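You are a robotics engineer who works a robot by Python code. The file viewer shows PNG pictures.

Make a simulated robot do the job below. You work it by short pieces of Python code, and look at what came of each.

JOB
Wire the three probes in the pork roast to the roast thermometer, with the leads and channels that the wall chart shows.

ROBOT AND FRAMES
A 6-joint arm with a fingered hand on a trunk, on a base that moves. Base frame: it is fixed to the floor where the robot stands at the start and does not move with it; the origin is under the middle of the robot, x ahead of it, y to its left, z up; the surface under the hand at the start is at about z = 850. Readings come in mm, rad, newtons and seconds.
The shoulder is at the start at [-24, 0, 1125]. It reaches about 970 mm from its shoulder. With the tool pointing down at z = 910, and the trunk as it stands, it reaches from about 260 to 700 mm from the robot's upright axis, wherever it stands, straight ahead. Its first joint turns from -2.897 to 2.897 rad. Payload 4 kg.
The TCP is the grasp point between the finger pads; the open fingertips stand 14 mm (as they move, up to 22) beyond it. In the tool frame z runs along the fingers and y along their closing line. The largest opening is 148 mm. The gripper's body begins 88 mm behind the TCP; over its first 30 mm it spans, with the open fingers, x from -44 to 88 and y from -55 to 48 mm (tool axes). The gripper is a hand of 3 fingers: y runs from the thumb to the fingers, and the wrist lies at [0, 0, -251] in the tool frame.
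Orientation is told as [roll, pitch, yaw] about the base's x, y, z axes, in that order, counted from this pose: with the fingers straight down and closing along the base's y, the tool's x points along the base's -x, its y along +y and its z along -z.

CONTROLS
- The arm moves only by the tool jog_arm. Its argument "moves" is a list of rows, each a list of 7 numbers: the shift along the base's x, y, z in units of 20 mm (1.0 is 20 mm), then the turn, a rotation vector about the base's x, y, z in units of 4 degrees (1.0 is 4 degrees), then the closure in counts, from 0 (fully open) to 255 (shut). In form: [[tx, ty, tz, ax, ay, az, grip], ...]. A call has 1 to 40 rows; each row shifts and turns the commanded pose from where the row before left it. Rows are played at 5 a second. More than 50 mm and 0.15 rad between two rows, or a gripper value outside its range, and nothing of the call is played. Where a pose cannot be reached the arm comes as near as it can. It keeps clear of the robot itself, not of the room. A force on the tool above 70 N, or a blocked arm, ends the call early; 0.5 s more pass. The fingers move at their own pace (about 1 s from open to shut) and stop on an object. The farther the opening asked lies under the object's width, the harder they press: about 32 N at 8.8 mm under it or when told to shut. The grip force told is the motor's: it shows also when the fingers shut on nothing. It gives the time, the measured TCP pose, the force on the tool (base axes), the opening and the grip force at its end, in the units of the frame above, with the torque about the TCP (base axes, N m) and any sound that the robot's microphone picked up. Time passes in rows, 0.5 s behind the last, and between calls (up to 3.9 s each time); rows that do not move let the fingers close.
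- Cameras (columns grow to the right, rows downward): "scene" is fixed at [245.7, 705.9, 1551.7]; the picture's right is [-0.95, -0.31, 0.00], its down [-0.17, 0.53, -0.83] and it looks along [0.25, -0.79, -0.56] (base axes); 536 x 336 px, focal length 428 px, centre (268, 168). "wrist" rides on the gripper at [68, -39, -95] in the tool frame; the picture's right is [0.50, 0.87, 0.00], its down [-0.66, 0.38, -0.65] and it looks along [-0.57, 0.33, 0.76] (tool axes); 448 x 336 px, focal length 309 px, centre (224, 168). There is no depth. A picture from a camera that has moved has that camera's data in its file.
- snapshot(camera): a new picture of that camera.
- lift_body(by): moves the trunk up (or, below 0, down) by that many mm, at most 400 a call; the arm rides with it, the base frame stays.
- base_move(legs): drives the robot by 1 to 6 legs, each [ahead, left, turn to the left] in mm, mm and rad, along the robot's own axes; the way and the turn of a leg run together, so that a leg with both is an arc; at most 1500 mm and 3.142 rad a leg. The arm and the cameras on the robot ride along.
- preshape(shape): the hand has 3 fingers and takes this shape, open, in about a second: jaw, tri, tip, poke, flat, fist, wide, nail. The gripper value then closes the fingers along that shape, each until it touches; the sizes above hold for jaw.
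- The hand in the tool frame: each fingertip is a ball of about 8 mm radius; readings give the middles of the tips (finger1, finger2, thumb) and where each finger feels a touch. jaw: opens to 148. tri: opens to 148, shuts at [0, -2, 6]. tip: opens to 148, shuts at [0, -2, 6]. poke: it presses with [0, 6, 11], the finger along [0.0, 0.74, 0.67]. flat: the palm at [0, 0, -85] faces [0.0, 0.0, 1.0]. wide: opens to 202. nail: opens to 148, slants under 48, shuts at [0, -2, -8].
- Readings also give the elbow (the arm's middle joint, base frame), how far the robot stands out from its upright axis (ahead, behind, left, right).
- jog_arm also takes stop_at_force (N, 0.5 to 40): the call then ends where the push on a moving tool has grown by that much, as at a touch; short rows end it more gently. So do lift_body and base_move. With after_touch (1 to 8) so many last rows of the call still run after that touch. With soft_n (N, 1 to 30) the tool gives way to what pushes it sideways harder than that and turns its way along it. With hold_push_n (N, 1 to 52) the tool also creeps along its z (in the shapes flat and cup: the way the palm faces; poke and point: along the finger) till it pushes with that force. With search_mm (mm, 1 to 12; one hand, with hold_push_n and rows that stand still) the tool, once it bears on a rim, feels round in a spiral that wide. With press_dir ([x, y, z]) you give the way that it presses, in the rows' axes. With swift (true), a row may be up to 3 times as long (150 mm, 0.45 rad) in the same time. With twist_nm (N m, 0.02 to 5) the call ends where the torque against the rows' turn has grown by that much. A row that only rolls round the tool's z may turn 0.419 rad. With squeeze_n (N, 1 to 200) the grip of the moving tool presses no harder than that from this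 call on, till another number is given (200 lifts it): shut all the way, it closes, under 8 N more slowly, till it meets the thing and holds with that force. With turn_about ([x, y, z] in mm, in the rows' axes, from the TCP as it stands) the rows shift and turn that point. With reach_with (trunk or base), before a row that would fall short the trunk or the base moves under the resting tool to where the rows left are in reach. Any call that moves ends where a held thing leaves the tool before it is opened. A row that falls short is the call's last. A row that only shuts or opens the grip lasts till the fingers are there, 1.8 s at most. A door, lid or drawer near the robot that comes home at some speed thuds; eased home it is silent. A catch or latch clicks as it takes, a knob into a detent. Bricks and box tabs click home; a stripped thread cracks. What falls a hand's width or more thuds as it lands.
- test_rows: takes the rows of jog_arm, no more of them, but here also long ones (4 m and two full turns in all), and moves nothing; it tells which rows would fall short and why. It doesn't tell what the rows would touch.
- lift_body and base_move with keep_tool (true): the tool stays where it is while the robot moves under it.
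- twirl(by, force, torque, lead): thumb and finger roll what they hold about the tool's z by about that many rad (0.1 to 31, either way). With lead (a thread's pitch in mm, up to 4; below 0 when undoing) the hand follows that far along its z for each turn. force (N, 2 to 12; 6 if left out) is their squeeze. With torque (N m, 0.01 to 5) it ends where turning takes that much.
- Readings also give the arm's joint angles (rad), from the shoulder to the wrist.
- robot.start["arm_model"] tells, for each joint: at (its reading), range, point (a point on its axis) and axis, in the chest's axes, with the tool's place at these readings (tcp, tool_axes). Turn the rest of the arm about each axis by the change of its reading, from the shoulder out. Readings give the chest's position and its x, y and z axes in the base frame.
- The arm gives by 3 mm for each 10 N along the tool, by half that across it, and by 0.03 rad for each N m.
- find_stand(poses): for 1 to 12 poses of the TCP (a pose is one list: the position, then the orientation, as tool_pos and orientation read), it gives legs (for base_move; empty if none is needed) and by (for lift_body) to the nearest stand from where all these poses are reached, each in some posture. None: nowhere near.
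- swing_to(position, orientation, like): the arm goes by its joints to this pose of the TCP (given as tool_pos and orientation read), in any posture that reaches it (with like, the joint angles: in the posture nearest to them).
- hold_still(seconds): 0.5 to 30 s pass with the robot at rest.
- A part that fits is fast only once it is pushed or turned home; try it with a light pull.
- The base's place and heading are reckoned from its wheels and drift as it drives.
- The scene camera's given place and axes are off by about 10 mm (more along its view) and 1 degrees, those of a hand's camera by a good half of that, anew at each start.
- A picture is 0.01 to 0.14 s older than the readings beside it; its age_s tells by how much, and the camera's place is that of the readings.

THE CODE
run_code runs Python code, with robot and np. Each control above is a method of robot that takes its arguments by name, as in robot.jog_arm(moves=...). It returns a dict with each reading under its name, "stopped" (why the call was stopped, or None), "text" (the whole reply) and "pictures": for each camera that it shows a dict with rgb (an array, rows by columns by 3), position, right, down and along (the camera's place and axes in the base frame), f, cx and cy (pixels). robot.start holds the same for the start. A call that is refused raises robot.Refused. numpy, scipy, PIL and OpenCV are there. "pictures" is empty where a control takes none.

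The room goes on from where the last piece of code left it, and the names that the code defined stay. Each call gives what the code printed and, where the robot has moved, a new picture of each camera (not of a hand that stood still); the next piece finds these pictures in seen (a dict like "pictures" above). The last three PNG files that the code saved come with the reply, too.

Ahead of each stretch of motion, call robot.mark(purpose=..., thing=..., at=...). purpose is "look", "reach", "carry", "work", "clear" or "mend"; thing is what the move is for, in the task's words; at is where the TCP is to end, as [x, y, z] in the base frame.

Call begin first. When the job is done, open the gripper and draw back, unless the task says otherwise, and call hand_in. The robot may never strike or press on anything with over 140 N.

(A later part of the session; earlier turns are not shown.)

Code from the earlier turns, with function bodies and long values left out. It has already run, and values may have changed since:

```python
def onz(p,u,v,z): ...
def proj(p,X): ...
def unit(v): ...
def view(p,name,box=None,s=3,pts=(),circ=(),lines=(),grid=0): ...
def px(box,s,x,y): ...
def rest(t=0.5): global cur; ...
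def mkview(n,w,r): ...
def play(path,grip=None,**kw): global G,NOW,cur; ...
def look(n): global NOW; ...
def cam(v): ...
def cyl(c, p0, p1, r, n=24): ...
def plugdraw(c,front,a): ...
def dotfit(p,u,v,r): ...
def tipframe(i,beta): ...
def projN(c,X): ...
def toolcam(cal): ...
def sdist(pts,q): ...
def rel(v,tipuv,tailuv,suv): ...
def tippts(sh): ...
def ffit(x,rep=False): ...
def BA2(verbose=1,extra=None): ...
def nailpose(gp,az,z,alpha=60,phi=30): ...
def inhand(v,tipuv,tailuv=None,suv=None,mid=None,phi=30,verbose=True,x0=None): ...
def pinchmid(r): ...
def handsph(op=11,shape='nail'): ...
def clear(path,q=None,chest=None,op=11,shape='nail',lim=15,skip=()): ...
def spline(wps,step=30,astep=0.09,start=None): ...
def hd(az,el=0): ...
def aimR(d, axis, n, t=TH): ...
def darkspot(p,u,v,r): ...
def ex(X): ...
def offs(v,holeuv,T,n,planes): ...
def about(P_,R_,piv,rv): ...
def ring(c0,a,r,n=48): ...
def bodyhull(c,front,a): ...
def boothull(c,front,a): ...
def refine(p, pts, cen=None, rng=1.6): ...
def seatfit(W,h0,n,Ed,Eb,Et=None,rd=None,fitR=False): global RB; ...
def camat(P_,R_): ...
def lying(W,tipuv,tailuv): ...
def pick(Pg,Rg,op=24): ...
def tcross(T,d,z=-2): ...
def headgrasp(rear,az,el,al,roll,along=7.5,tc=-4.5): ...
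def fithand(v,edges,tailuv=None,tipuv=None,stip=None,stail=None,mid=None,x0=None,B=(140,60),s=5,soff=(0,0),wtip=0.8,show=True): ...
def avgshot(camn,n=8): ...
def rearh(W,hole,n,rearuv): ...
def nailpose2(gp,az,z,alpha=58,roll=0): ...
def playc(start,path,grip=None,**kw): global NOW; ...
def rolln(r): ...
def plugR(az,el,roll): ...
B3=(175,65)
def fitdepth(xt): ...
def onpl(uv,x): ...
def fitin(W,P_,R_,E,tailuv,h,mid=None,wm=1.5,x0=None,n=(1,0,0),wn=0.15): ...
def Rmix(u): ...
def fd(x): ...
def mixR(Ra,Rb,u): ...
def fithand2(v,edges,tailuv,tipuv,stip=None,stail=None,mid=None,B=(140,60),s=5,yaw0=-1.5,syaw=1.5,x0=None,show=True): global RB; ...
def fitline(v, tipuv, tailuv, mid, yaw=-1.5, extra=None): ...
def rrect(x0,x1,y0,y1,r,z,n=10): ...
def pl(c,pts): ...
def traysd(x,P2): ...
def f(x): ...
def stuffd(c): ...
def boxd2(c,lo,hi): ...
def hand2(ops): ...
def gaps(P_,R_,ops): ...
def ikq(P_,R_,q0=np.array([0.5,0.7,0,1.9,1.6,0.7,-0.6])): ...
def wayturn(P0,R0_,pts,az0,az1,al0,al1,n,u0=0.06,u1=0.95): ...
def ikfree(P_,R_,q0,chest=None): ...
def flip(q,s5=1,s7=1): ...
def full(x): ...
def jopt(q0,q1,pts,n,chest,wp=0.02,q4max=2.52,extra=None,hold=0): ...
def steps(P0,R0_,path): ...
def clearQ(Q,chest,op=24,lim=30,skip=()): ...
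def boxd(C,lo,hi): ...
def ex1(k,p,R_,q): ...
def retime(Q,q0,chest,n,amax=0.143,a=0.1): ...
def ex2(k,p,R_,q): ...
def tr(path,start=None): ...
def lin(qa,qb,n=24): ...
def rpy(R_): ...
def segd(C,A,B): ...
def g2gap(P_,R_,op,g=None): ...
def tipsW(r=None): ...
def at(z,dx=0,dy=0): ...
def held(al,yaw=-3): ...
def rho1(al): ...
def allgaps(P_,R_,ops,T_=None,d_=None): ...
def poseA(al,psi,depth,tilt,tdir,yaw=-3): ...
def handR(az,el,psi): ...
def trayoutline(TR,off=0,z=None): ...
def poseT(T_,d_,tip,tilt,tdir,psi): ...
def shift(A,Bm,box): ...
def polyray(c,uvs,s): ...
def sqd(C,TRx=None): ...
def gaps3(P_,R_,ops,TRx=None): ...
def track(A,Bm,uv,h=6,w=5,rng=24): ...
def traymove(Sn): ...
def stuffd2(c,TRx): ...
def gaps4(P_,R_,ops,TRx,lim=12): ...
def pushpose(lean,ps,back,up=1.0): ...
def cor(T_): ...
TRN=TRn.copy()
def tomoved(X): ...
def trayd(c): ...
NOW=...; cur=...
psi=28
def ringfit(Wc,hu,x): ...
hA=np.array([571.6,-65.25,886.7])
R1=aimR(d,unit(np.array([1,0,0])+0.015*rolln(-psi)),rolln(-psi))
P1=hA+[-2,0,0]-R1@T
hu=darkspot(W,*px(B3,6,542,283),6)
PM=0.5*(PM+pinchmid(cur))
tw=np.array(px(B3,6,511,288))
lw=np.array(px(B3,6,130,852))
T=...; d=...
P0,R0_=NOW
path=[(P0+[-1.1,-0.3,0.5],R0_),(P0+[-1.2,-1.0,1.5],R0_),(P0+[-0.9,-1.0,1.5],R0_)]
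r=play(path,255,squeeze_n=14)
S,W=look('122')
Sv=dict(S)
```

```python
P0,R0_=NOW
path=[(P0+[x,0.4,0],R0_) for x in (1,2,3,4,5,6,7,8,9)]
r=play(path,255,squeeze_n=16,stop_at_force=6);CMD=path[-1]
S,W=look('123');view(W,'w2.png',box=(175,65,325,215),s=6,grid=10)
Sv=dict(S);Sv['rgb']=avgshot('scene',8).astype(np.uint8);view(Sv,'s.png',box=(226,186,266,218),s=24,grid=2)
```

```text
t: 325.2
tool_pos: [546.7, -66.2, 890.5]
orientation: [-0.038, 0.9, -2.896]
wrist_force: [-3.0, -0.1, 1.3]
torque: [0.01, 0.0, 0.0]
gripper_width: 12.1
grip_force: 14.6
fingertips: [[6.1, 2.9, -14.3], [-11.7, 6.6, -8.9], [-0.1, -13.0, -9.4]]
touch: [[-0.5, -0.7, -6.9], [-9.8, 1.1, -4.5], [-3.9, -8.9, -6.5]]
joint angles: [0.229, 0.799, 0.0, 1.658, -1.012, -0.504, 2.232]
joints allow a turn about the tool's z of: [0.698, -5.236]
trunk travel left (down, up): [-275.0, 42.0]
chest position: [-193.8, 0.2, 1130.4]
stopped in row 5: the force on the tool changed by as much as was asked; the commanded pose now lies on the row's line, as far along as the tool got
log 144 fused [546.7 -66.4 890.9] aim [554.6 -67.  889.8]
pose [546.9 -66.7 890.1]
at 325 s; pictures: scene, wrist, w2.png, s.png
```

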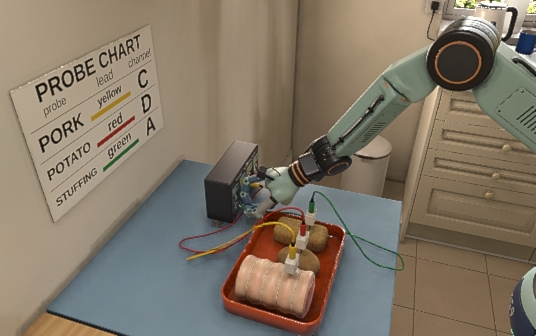

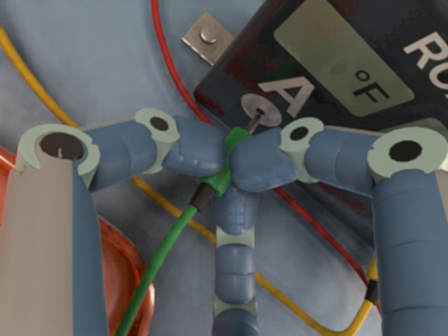

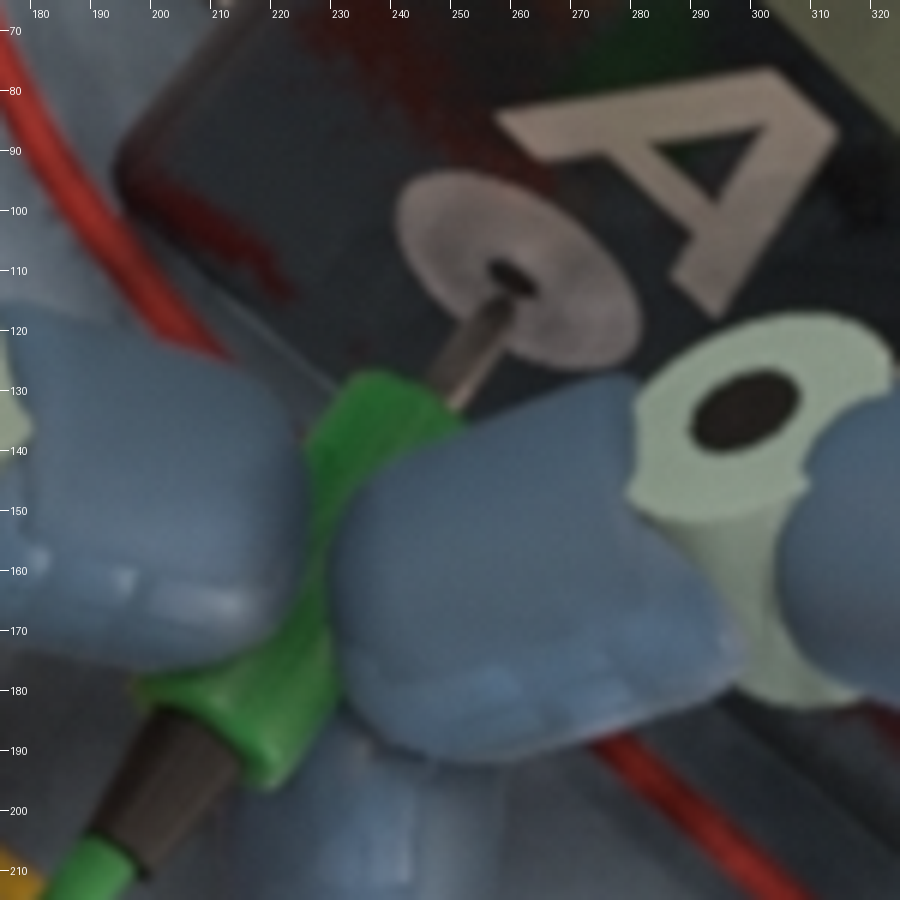

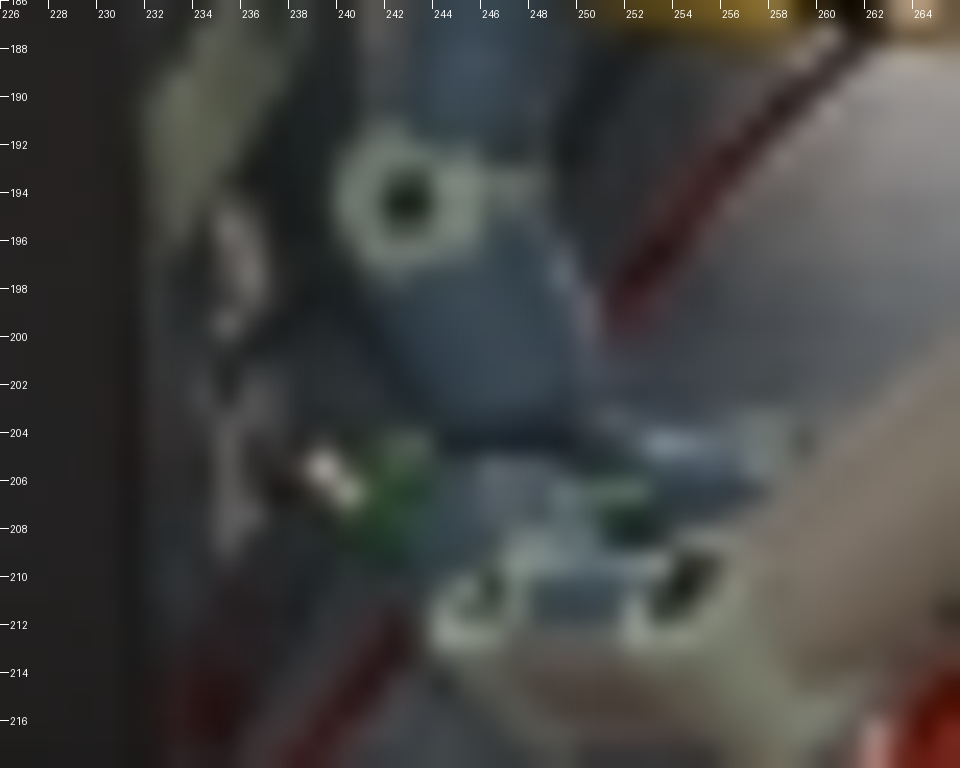

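```python
view(W,'w.png',box=(240,95,285,135),s=20,grid=5)
hu=darkspot(W,*px(B3,6,513,277),5);print(hu)
PM=pinchmid(cur)*0.6+PM*0.4
tw=np.array(px(B3,6,506,300));lw=np.array(px(B3,6,118,856))
for xf in (570.5,571.5): print(xf,'hole',onpl(hu,xf).round(2),'tip',onpl(tw,xf-0.3).round(2))
for yw in (-5,-3,-1,1,3):
    T,d=fitline('W123',tw,lw,PM,yw);X=NOW[0]+NOW[1]@T;print('   tip',X.round(1),'dir',(NOW[1]@d).round(3),'scene',np.round(proj(S,X),1),np.round(proj(S,X-NOW[1]@d*13.3),1))
# barrel end ellipse and width as a range cue
view(W,'w2.png',box=(185,110,275,215),s=10,grid=5)
```

```text
(np.float64(259.9916291049581), np.float64(112.59143593045718))
570.5 hole [570.5  -65.13 888.35] tip [570.2  -65.84 886.94]
571.5 hole [571.5  -65.54 886.65] tip [571.2  -66.26 885.21]
tip [13.   4.4 16.9] alpha 43.3 yaw -5.0 len 48.7 pinch-tip 30.9 res [-0.  -0.  -0.  -0.  -0.  -0.2  0.1  0. ]
   tip [568.6 -65.2 889.7] dir [0.999 0.005 0.042] scene [237.1 205.1] [242.2 206.4]
tip [12.2  5.1 18.6] alpha 40.7 yaw -3.0 len 49.8 pinch-tip 31.9 res [-0.  -0.  -0.  -0.  -0.  -0.2  0.1  0. ]
   tip [569.6 -65.6 887.9] dir [ 1.    -0.008 -0.014] scene [236.8 205.5] [241.8 206.5]
tip [11.3  5.9 20.4] alpha 38.1 yaw -1.0 len 51.1 pinch-tip 33.1 res [-0.  -0.  -0.  -0.  -0.  -0.2  0.1  0. ]
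   tip [570.7 -66.  886.1] dir [ 0.997 -0.022 -0.069] scene [236.5 205.8] [241.5 206.7]
tip [10.4  6.7 22.4] alpha 35.6 yaw 1.0 len 52.7 pinch-tip 34.4 res [-0.  -0.  -0.  -0.  -0.  -0.2  0.1  0. ]
   tip [571.8 -66.5 884.1] dir [ 0.992 -0.035 -0.124] scene [236.2 206.3] [241.1 207. ]
tip [ 9.4  7.6 24.5] alpha 33.0 yaw 3.0 len 54.6 pinch-tip 36.0 res [-0.  -0.  -0.  -0.  -0.  -0.2  0.1  0. ]
   tip [573.1 -67.  882. ] dir [ 0.983 -0.048 -0.178] scene [235.8 206.7] [240.6 207.2]
at 325 s; pictures: w.png, w2.png
```

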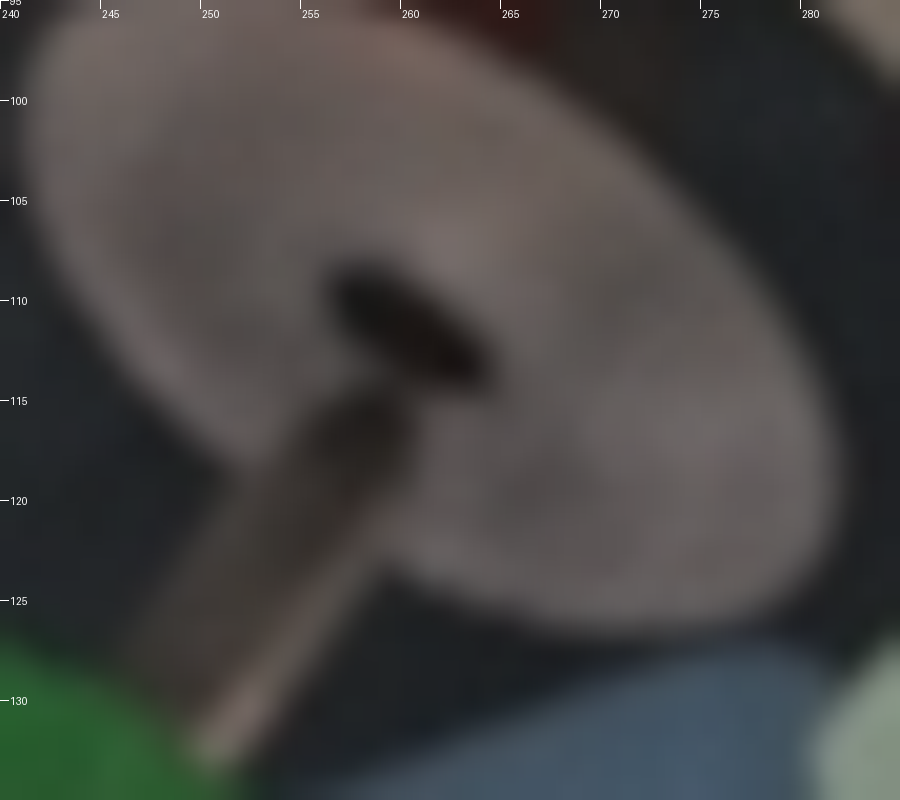

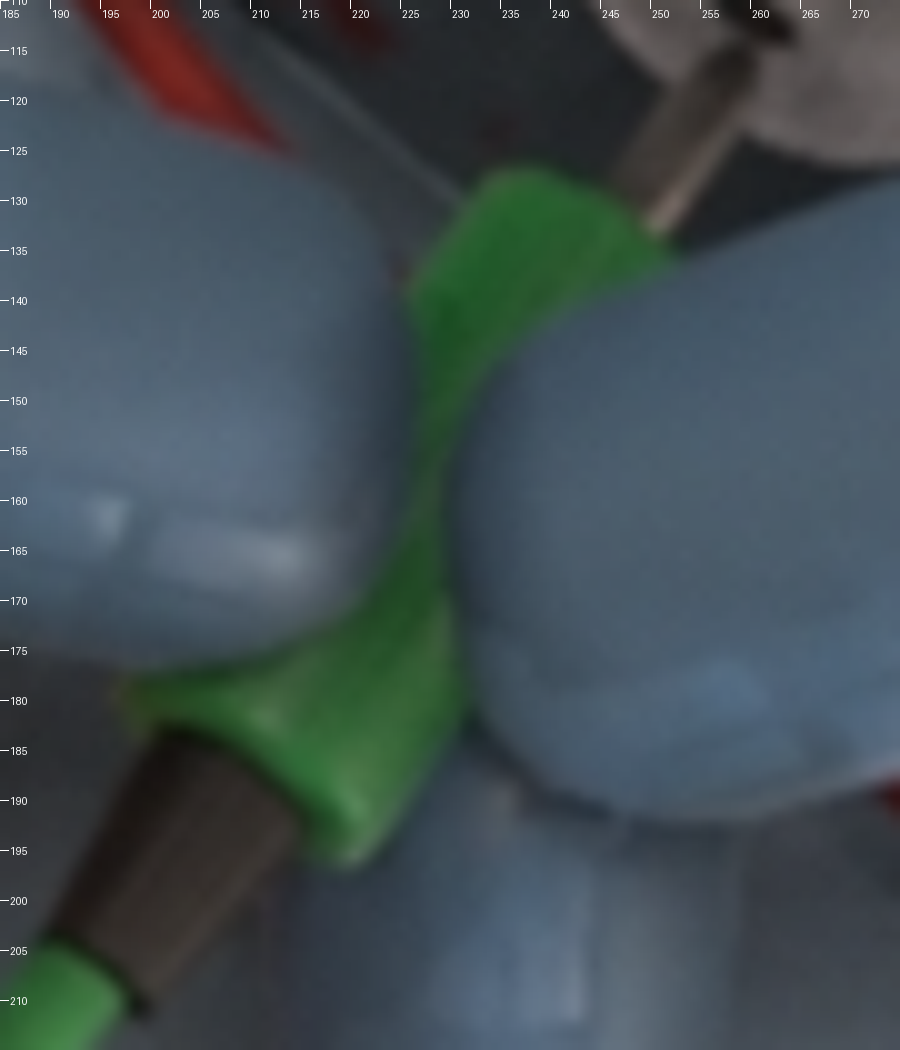

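```python
hu=(260.4,111.4);xf=571.2
H=onpl(hu,xf);C_=onpl((257.5,117.3),xf-1.75);print(H.round(2),C_.round(2),(H-C_).round(2))
T,d=fitline('W123',tw,lw,PM,-0.3)
dw=NOW[1]@d;T=NOW[1].T@(C_+1.75*dw-NOW[0]);print(T.round(1),dw.round(3))
R1=aimR(d,[1,0,0],rolln(-psi));P1=H+[-1.8,0,0]-R1@T
print(P1.round(1),np.degrees(np.arccos(R1[0,2])).round(1),gaps4(P1,R1,(7,13.4,13),TRN,lim=20),gaps4(P1+[9,0,0],R1,(7,13.4,13),TRN,lim=20))
P0,R0_=NOW;tip0=P0+R0_@T
def tp_(tip,R_): return (tip-R_@T,R_)
path=[(P0+[-1.6,0,0],R0_),(P0+[-2.6,0,0],R0_)]+[tp_(tip0+[-2.6,0,0]+(H-tip0)*[0,1,1]*u,mixR(R0_,R1,u)) for u in (0.33,0.67,1)]+[(P1,R1)]
r=play(path,255,squeeze_n=16);CMD=path[-1]
S,W=look('124');view(W,'w.png',box=(240,95,285,135),s=20,grid=5);view(W,'w2.png',box=(175,65,325,215),s=6,grid=10)
Sv=dict(S);Sv['rgb']=avgshot('scene',8).astype(np.uint8);view(Sv,'s.png',box=(226,186,266,218),s=24,grid=2)
```

```text
[571.2  -65.02 888.14] [569.45 -66.06 885.67] [1.75 1.04 2.48]
tip [11.   6.2 21.1] alpha 37.2 yaw -0.3 len 51.7 pinch-tip 33.5 res [-0.  -0.  -0.  -0.  -0.  -0.2  0.1  0. ]
[11.1  6.1 21.2] [ 0.996 -0.026 -0.088]
[544.9 -66.4 890.5] 37.3 {'tray': (13.0, 'f2k1.75'), 'mat': (13.7, 'f1k1'), 'thermo': (13.6, 'f0k1')} {'tray': (16.2, 'f1k2.25'), 'mat': (13.7, 'f1k1'), 'thermo': (4.6, 'f0k1')}
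t: 326.5
tool_pos: [544.9, -66.8, 889.4]
orientation: [-0.095, 0.998, -2.925]
wrist_force: [0.9, -0.7, 0.9]
torque: [-0.02, 0.03, 0.01]
gripper_width: 11.8
grip_force: 11.4
fingertips: [[6.8, 4.6, -11.6], [-11.2, 7.5, -9.6], [-0.1, -13.0, -9.4]]
touch: [[2.0, 0.5, -4.9], [-9.0, 1.2, -6.0], [-3.2, -8.3, -7.5]]
joint angles: [0.257, 0.827, 0.0, 1.686, -0.925, -0.651, 2.129]
joints allow a turn about the tool's z of: [0.873, -5.061]
trunk travel left (down, up): [-275.0, 42.0]
chest position: [-193.5, 0.1, 1130.4]
log 145 fused [544.8 -67.3 890.4] aim [544.9 -66.4 890.5]
pose [544.6 -67.5 890.1]
at 326 s; pictures: scene, wrist, w.png, w2.png, s.png
```

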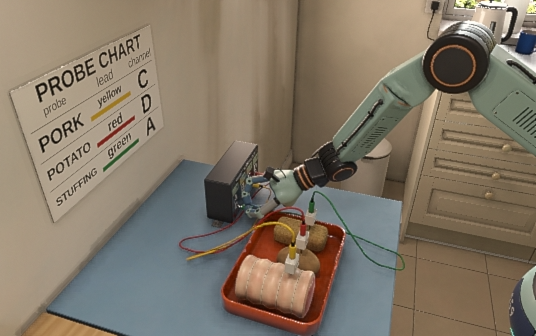

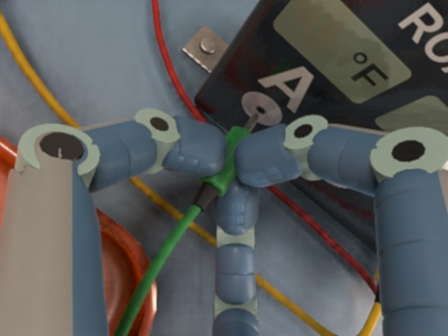

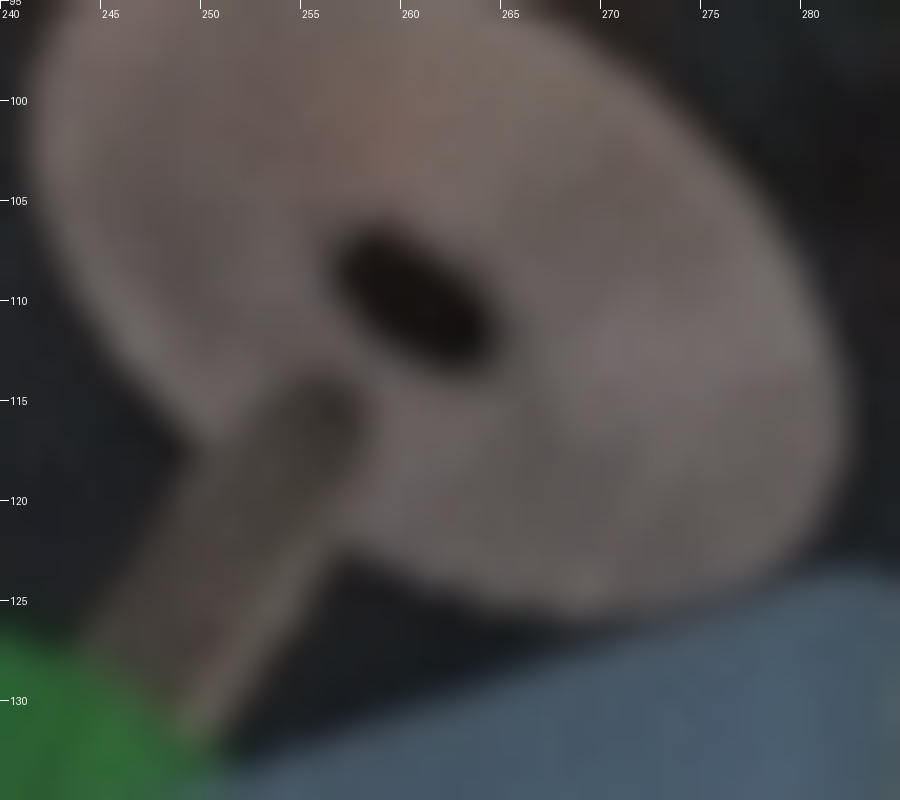

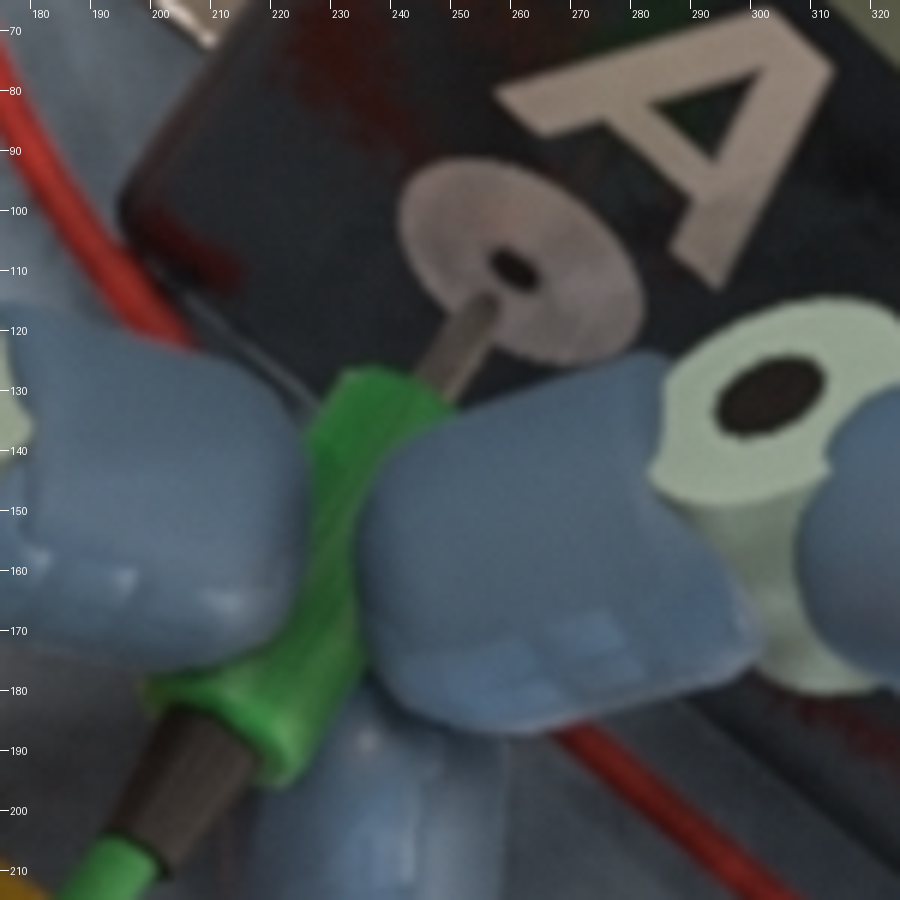

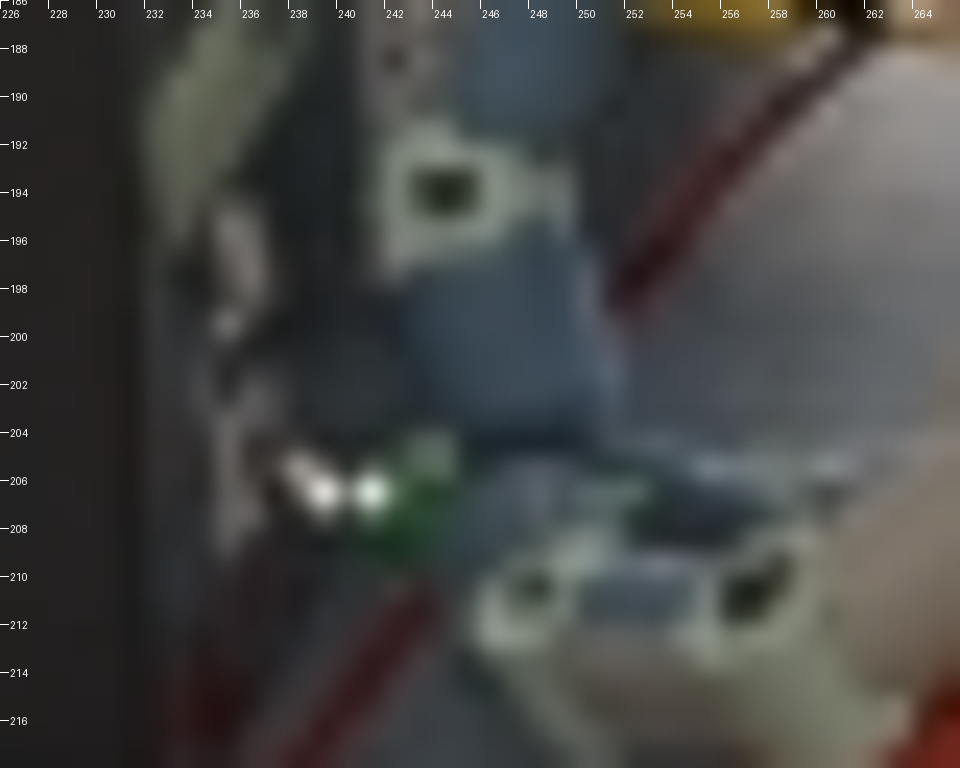

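```python
PM=pinchmid(cur)*0.4+PM*0.6;print(PM.round(1))
hu=(260.7,109.9);tw=np.array((256.9,113.7));lw=np.array(px(B3,6,137,853))
H=onpl(hu,571.2);print('hole',H.round(2),onz(W,*hu,886.9).round(2),np.round(proj(S,H),1))
for yw in (-3,-1,0,1,3):
    T,d=fitline('W124',tw,lw,PM,yw);X=NOW[0]+NOW[1]@T;print('   tip',X.round(1),'dir',(NOW[1]@d).round(3),'scene',np.round(proj(S,X),1),np.round(proj(S,X-NOW[1]@d*13.3),1))
Sbig=avgshot('scene',24)
g_=Sbig[200:213,232:250];print(np.arange(232,250));print((g_[...,1]-0.5*(g_[...,0]+g_[...,2])).round(0).astype(int));print(g_.mean(2).round(0).astype(int))
```

```text
[-6.4 -3.8 -6. ]
hole [571.2  -65.42 888.29] [572.2  -65.67 886.9 ] [236.2 205.2]
tip [11.4  4.5 20.2] alpha 36.8 yaw -3.0 len 49.9 pinch-tip 32.8 res [-0. -0. -0. -0. -0. -0.  0.  0.]
   tip [568.1 -64.9 888.6] dir [0.999 0.041 0.013] scene [237.3 205.5] [242.4 206.6]
tip [10.5  5.3 22.2] alpha 34.3 yaw -1.0 len 51.4 pinch-tip 34.1 res [-0. -0. -0. -0. -0. -0.  0.  0.]
   tip [569.4 -65.2 886.7] dir [ 0.999  0.03  -0.042] scene [236.9 205.9] [242.  206.8]
tip [10.   5.7 23.2] alpha 33.1 yaw 0.0 len 52.3 pinch-tip 34.8 res [-0. -0. -0. -0. -0. -0.  0.  0.]
   tip [570.1 -65.4 885.8] dir [ 0.997  0.024 -0.069] scene [236.7 206.1] [241.7 206.9]
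tip [ 9.5  6.1 24.2] alpha 31.8 yaw 1.0 len 53.2 pinch-tip 35.6 res [-0. -0. -0. -0. -0. -0.  0.  0.]
   tip [570.8 -65.6 884.8] dir [ 0.995  0.019 -0.096] scene [236.4 206.4] [241.4 207. ]
tip [ 8.4  7.  26.5] alpha 29.4 yaw 3.0 len 55.4 pinch-tip 37.4 res [-0. -0. -0. -0. -0. -0.  0.  0.]
   tip [572.3 -66.  882.6] dir [ 0.989  0.008 -0.149] scene [235.9 206.8] [240.9 207.3]
[232 233 234 235 236 237 238 239 240 241 242 243 244 245 246 247 248 249]
[[  0   0   0   0   0   0   0   0   1   1   1   1   1   1   1   1   1   0]
 [  0   0   0   0   0   0   0   1   1   1   1   1   1   1   1   1   1   1]
 [ -1   0   0   0  -1   0   0   1   1   1   1   2   2   1   1   1   1   1]
 [ -1  -1   0  -1  -1  -1   0   0   1   2   4   4   3   2   1   1   1   1]
 [ -1  -1  -1  -1  -1  -1   0   1   2   5   9  10   8   5   2   1   0   0]
 [ -1  -1   0   0  -1  -1   0   2   4   8  15  18  14   8   4   1   0   1]
 [ -1   0   0   0  -1   0   1   3   5  12  20  23  17   9   4   1   1   2]
 [ -1   0   0   0  -1   0   1   3   7  15  23  23  16   7   3   2   3   4]
 [  0   0   0  -1  -2  -2   0   2   7  15  21  19  11   5   3   4   5   7]
 [  0   0  -1  -2  -3  -3  -2   1   4   9  11   9   5   4   5   6   8   9]
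 [  0   0  -2  -4  -4  -4  -2   0   1   1  -1  -2  -1   3   7   9   9   9]
 [  0   0  -2  -4  -4  -3  -1  -1  -2  -6  -9  -9  -3   4   9  10  10   7]
 [  0  -2  -3  -4  -4  -2  -1  -1  -5  -9 -12  -9  -2   4   9  11   9   6]]
[[ 51  51  57  58  35  35  36  39  46  47  43  52  62  68  71  74  73  75]
 [ 51  53  65  43  58  53  43  43  48  49  49  47  58  66  71  74  75  76]
 [ 49  54  72  56  87  68  46  48  51  52  49  46  54  62  70  73  72  68]
 [ 48  50  64  93  83  66  44  46  49  49  44  49  53  52  56  55  55  51]
 [ 46  47  53  96  54  53  64  40  39  41  53  83  88  44  38  39  40  41]
 [ 46  48  46  92  58  70 141 104  52  94  70  84  90  49  54  75  84  75]
 [ 45  44  46  89  76  37 105 215 126 215 100  54  55  63  75  82  96  82]
 [ 43  44  53  94  91  42  44  94  58  96  58  54  59  66  74  75  90  81]
 [ 41  44  52  83  52  36  34  34  39  39  37  47  57  63  69  71  86 112]
 [ 40  49  44  53  37  38  37  39  44  46  41  47  55  58  70  94 101 138]
 [ 41  48  43  40  34  35  32  40  49  50  58  44  53  65 108  81  61 111]
 [ 36  44  40  38  34  36  34  48  49  50  43  36  52  82 134 105 103 112]
 [ 34  37  32  37  35  37  40  51  51  46  38  46  55  80 138 137 120  92]]
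at 326 s; pictures: none, as the robot has not moved
```

```python
P0,R0_=NOW
path=[(P0+[0,-0.1,1.1],R0_),(P0+[0,-0.2,2.1],R0_)]+[(P0+[x,-0.2,2.1],R0_) for x in (0.7,1.4,2.1,2.8,3.6,4.4,5.2,6.0)]
r=play(path,255,squeeze_n=16,stop_at_force=3.5);CMD=path[-1]
S,W=look('125');view(W,'w.png',box=(240,95,285,135),s=20,grid=5);view(W,'w2.png',box=(175,65,325,215),s=6,grid=10)
Sv=dict(S);Sv['rgb']=avgshot('scene',8).astype(np.uint8);view(Sv,'s.png',box=(226,186,266,218),s=24,grid=2)
```

```text
t: 328.7
tool_pos: [551.4, -66.9, 891.2]
orientation: [-0.095, 0.999, -2.919]
wrist_force: [-3.3, -0.4, 0.1]
torque: [-0.01, 0.01, 0.04]
gripper_width: 11.8
grip_force: 16.1
fingertips: [[6.8, 4.6, -11.6], [-11.6, 7.0, -10.5], [-0.1, -13.0, -9.4]]
touch: [[2.5, 1.8, -4.8], [-9.6, 0.6, -5.1], [-2.9, -9.4, -6.3]]
joint angles: [0.251, 0.833, 0.0, 1.665, -0.941, -0.641, 2.152]
joints allow a turn about the tool's z of: [0.873, -5.061]
trunk travel left (down, up): [-275.0, 42.0]
chest position: [-193.8, 0.2, 1130.4]
log 146 fused [550.7 -65.8 891.8] aim [550.6 -67.7 892.2]
pose [550.5 -66.2 891.5]
at 329 s; pictures: scene, wrist, w.png, w2.png, s.png
```

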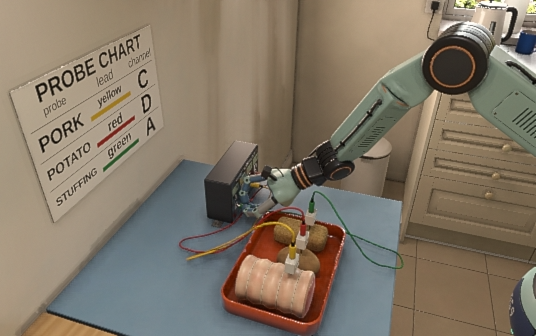

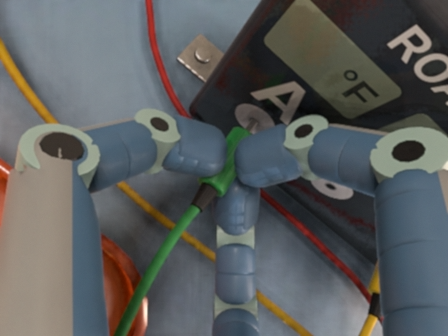

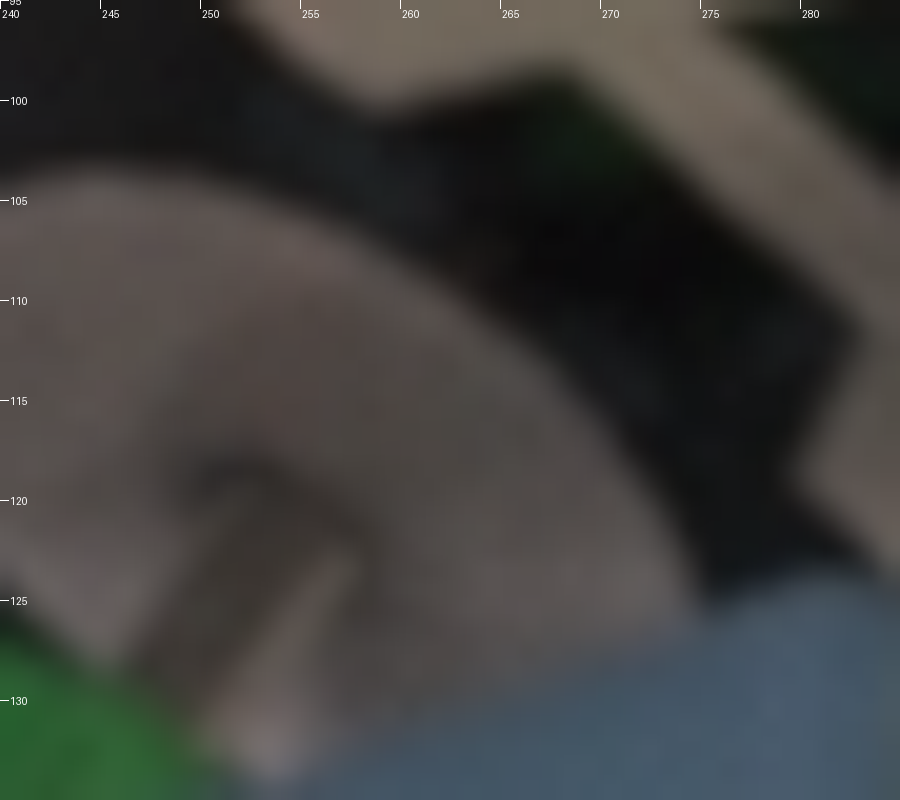

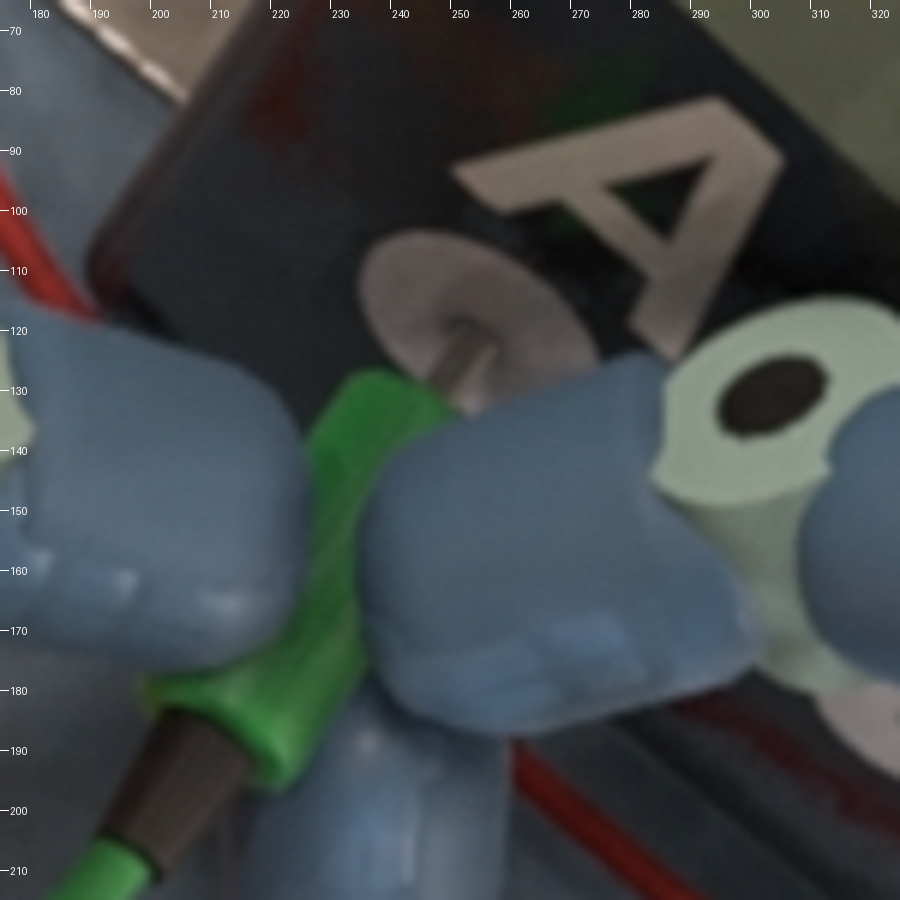

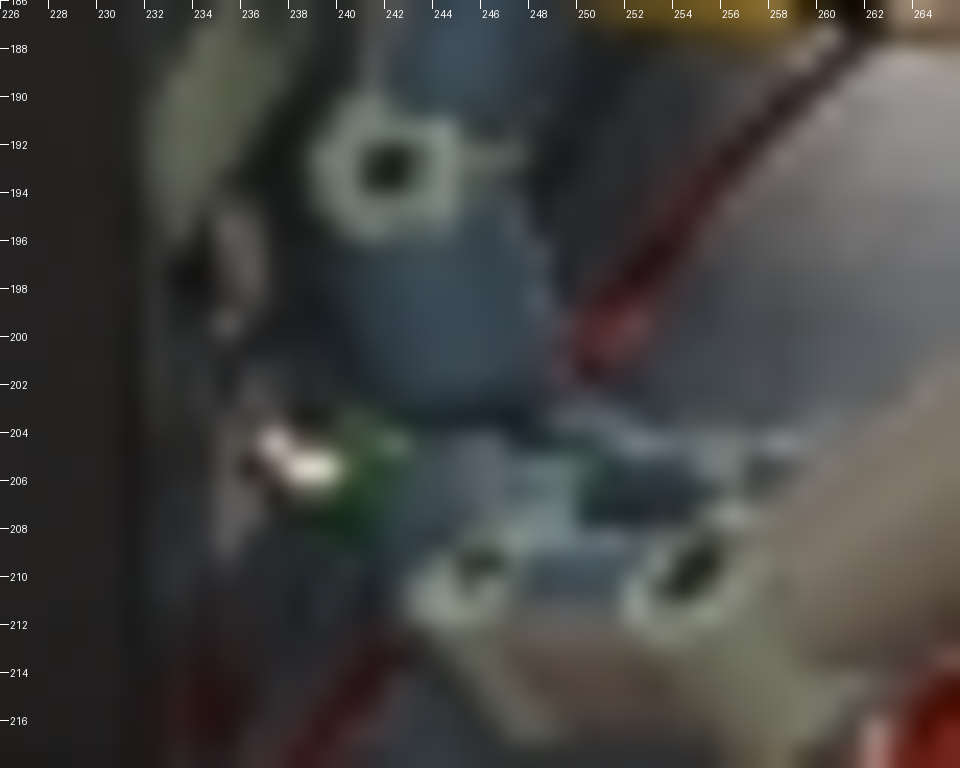

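```python
Pc,Rc=CMD
path=[(Pc+[x,0.5*min(1,x/2.5),-1.1*min(1,x/2.5)],Rc) for x in (0.8,1.6,2.4,3.2,4.0,4.8,5.6)]
r=playc(CMD,path,255,squeeze_n=16,stop_at_force=4);CMD=path[-1]
S,W=look('126');view(W,'w2.png',box=(175,65,325,215),s=6,grid=10)
Sv=dict(S);Sv['rgb']=avgshot('scene',8).astype(np.uint8);view(Sv,'s.png',box=(226,186,266,218),s=24,grid=2)
```

```text
t: 330.3
tool_pos: [555.5, -67.0, 891.5]
orientation: [-0.096, 0.994, -2.923]
wrist_force: [-6.3, -1.2, -0.7]
torque: [0.03, 0.04, -0.03]
gripper_width: 11.7
grip_force: 15.5
fingertips: [[6.8, 4.6, -11.6], [-12.1, 6.2, -9.8], [-0.1, -13.0, -9.4]]
touch: [[2.0, -0.1, -4.5], [-8.6, 1.2, -4.5], [-3.7, -9.5, -6.2]]
joint angles: [0.25, 0.84, 0.0, 1.646, -0.951, -0.63, 2.168]
joints allow a turn about the tool's z of: [0.698, -5.061]
trunk travel left (down, up): [-275.0, 42.0]
chest position: [-193.5, -0.6, 1130.1]
log 147 fused [555.2 -67.  891.6] aim [556.2 -67.2 891.1]
pose [555.1 -66.7 891. ]
at 330 s; pictures: scene, wrist, w2.png, s.png
```

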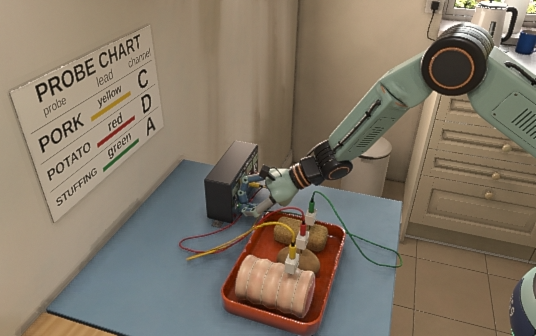

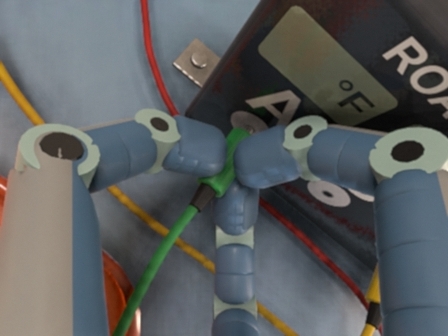

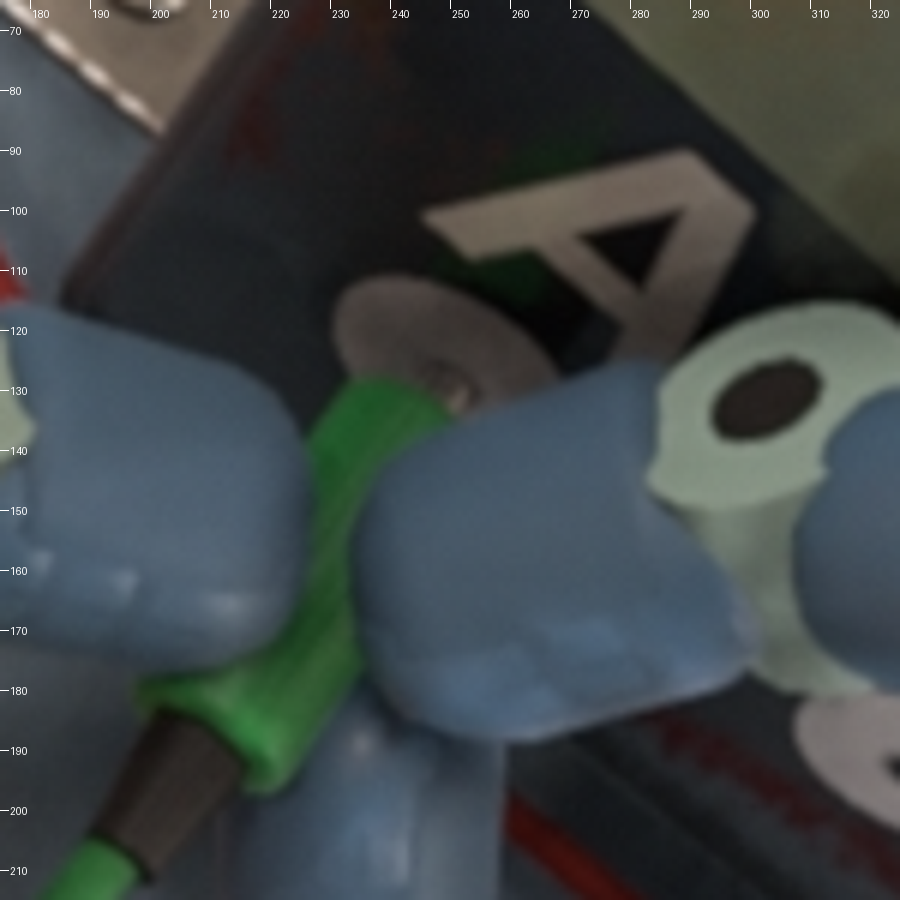

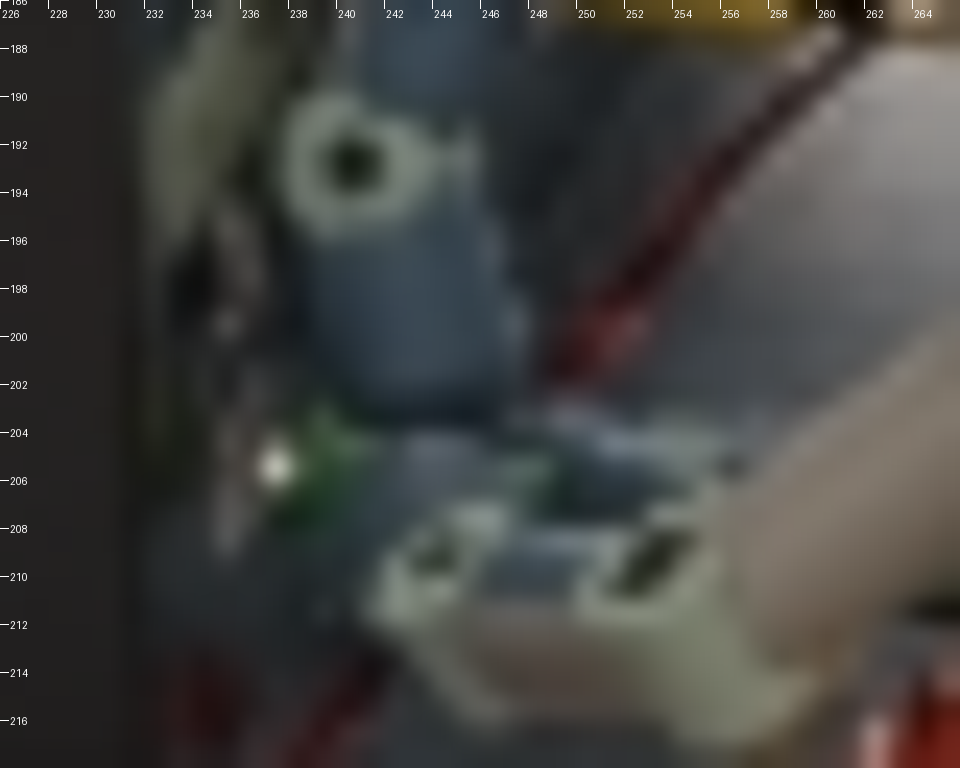

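```python
Pc,Rc=CMD
piv=Pc+Rc@PM;sv=np.cross([1.,0,0],rolln(-psi))
def tilt(u,x):
    P_,R_=about(Pc,Rc,piv,sv*np.radians(4.5)*u);return (P_+[x,0.3*u,-0.3*u],R_)
Pe,Re=tilt(1,6);print('el',np.degrees(np.arccos(Re[0,2])).round(1),gaps4(Pe,Re,(7.5,13.4,13),TRN,lim=15),gaps4(*tilt(1,0),(7.5,13.4,13),TRN,lim=15))
path=[tilt(0.35,0),tilt(0.7,0),tilt(1,0.3)]+[tilt(1,x) for x in (1.3,2.3,3.3,4.3,5.3,6.3,7.3)]
if np.degrees(np.arccos(Re[0,2]))<35:
    r=playc(CMD,path,255,squeeze_n=26,stop_at_force=9);CMD=path[-1]
    S,W=look('127');view(W,'w2.png',box=(175,65,325,215),s=6,grid=10)
    Sv=dict(S);Sv['rgb']=avgshot('scene',8).astype(np.uint8);view(Sv,'s.png',box=(226,186,266,218),s=24,grid=2)
```

```text
el 32.7 {'tray': (14.5, 'f1k2.5'), 'mat': (12.5, 'f1k2'), 'thermo': (-1.4, 'f0k1')} {'tray': (14.5, 'f1k2.5'), 'mat': (12.5, 'f1k2'), 'thermo': (4.6, 'f0k1')}
t: 332.7
tool_pos: [557.6, -65.8, 891.4]
orientation: [-0.072, 1.065, -2.935]
wrist_force: [-1.3, -0.8, 2.7]
torque: [0.01, 0.07, -0.01]
gripper_width: 10.6
grip_force: 26.3
fingertips: [[5.5, 3.7, -13.2], [-12.1, 7.2, -8.5], [-0.1, -13.0, -9.4]]
touch: [[-0.3, -0.5, -6.3], [-9.2, 1.2, -4.9], [-2.9, -8.3, -4.9]]
joint angles: [0.241, 0.857, 0.0, 1.677, -0.789, -0.7, 2.021]
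joints allow a turn about the tool's z of: [0.873, -4.887]
trunk travel left (down, up): [-275.0, 42.0]
chest position: [-193.2, -0.5, 1130.1]
stopped in row 9: the force on the tool changed by as much as was asked; the commanded pose now lies on the row's line, as far along as the tool got
log 148 fused [557.3 -66.  891.1] aim [563.3 -67.2 891.5]
pose [556.9 -66.2 890.6]
at 333 s; pictures: scene, wrist, w2.png, s.png
```

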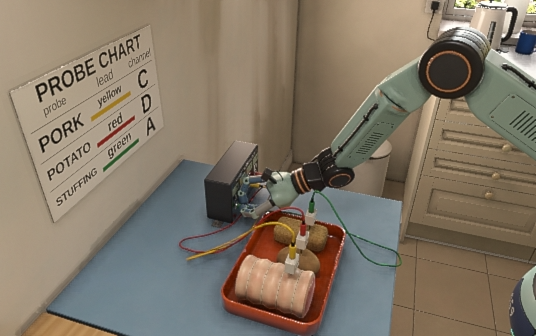

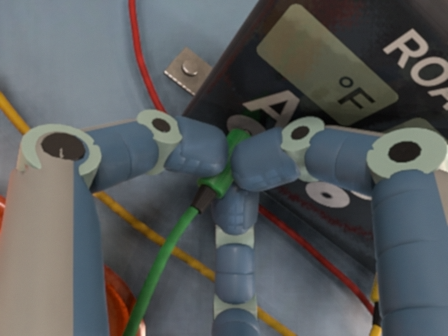

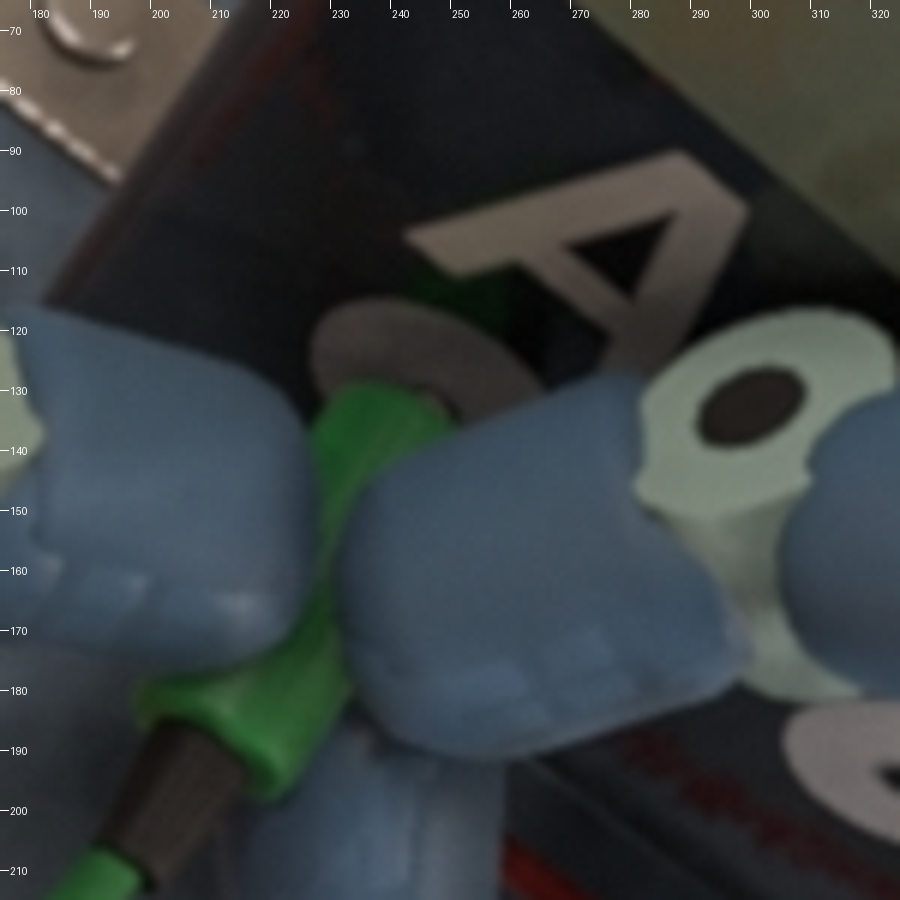

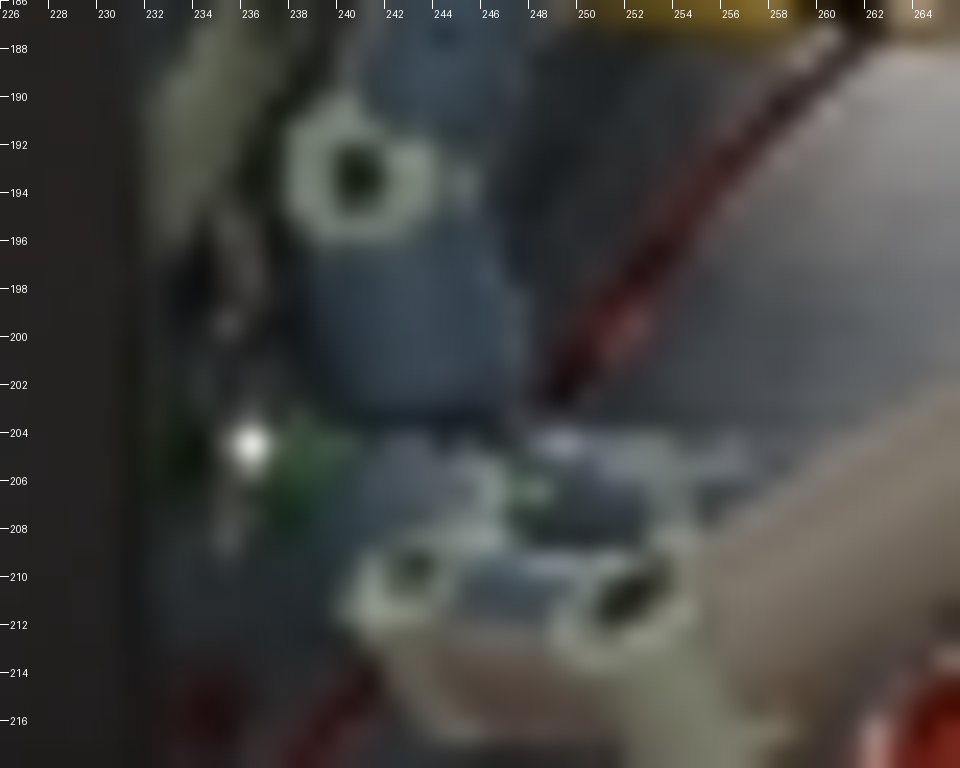

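```python
P0,R0_=NOW
path=[(P0+[x,-0.3*min(1,x/4),0.8*min(1,x/4)],R0_) for x in np.arange(1.5,13.6,1.5)]
r=play(path,255,squeeze_n=30,stop_at_force=21);CMD=path[-1]
S,W=look('128');view(W,'w2.png',box=(175,65,325,215),s=6,grid=10)
Sv=dict(S);Sv['rgb']=avgshot('scene',8).astype(np.uint8);view(Sv,'s.png',box=(226,186,266,218),s=24,grid=2)
```

```text
t: 334.7
tool_pos: [562.5, -66.4, 890.3]
orientation: [-0.075, 1.059, -2.934]
wrist_force: [-17.6, 0.0, 1.3]
torque: [0.01, 0.17, 0.11]
gripper_width: 9.7
grip_force: 30.0
fingertips: [[0.8, 1.2, -19.2], [-12.1, 7.2, -8.5], [-0.1, -13.0, -9.4]]
touch: [[-5.3, -2.3, -13.5], [-9.5, 1.4, -3.9], [-3.9, -8.5, -2.7]]
joint angles: [0.239, 0.867, 0.0, 1.642, -0.815, -0.677, 2.054]
joints allow a turn about the tool's z of: [0.873, -5.061]
trunk travel left (down, up): [-275.0, 42.0]
chest position: [-194.0, 1.4, 1129.0]
heard: snap
log 149 fused [563.6 -65.8 890.6] aim [570.4 -66.5 891.4]
pose [563.3 -66.1 890.3]
at 335 s; pictures: scene, wrist, w2.png, s.png
```

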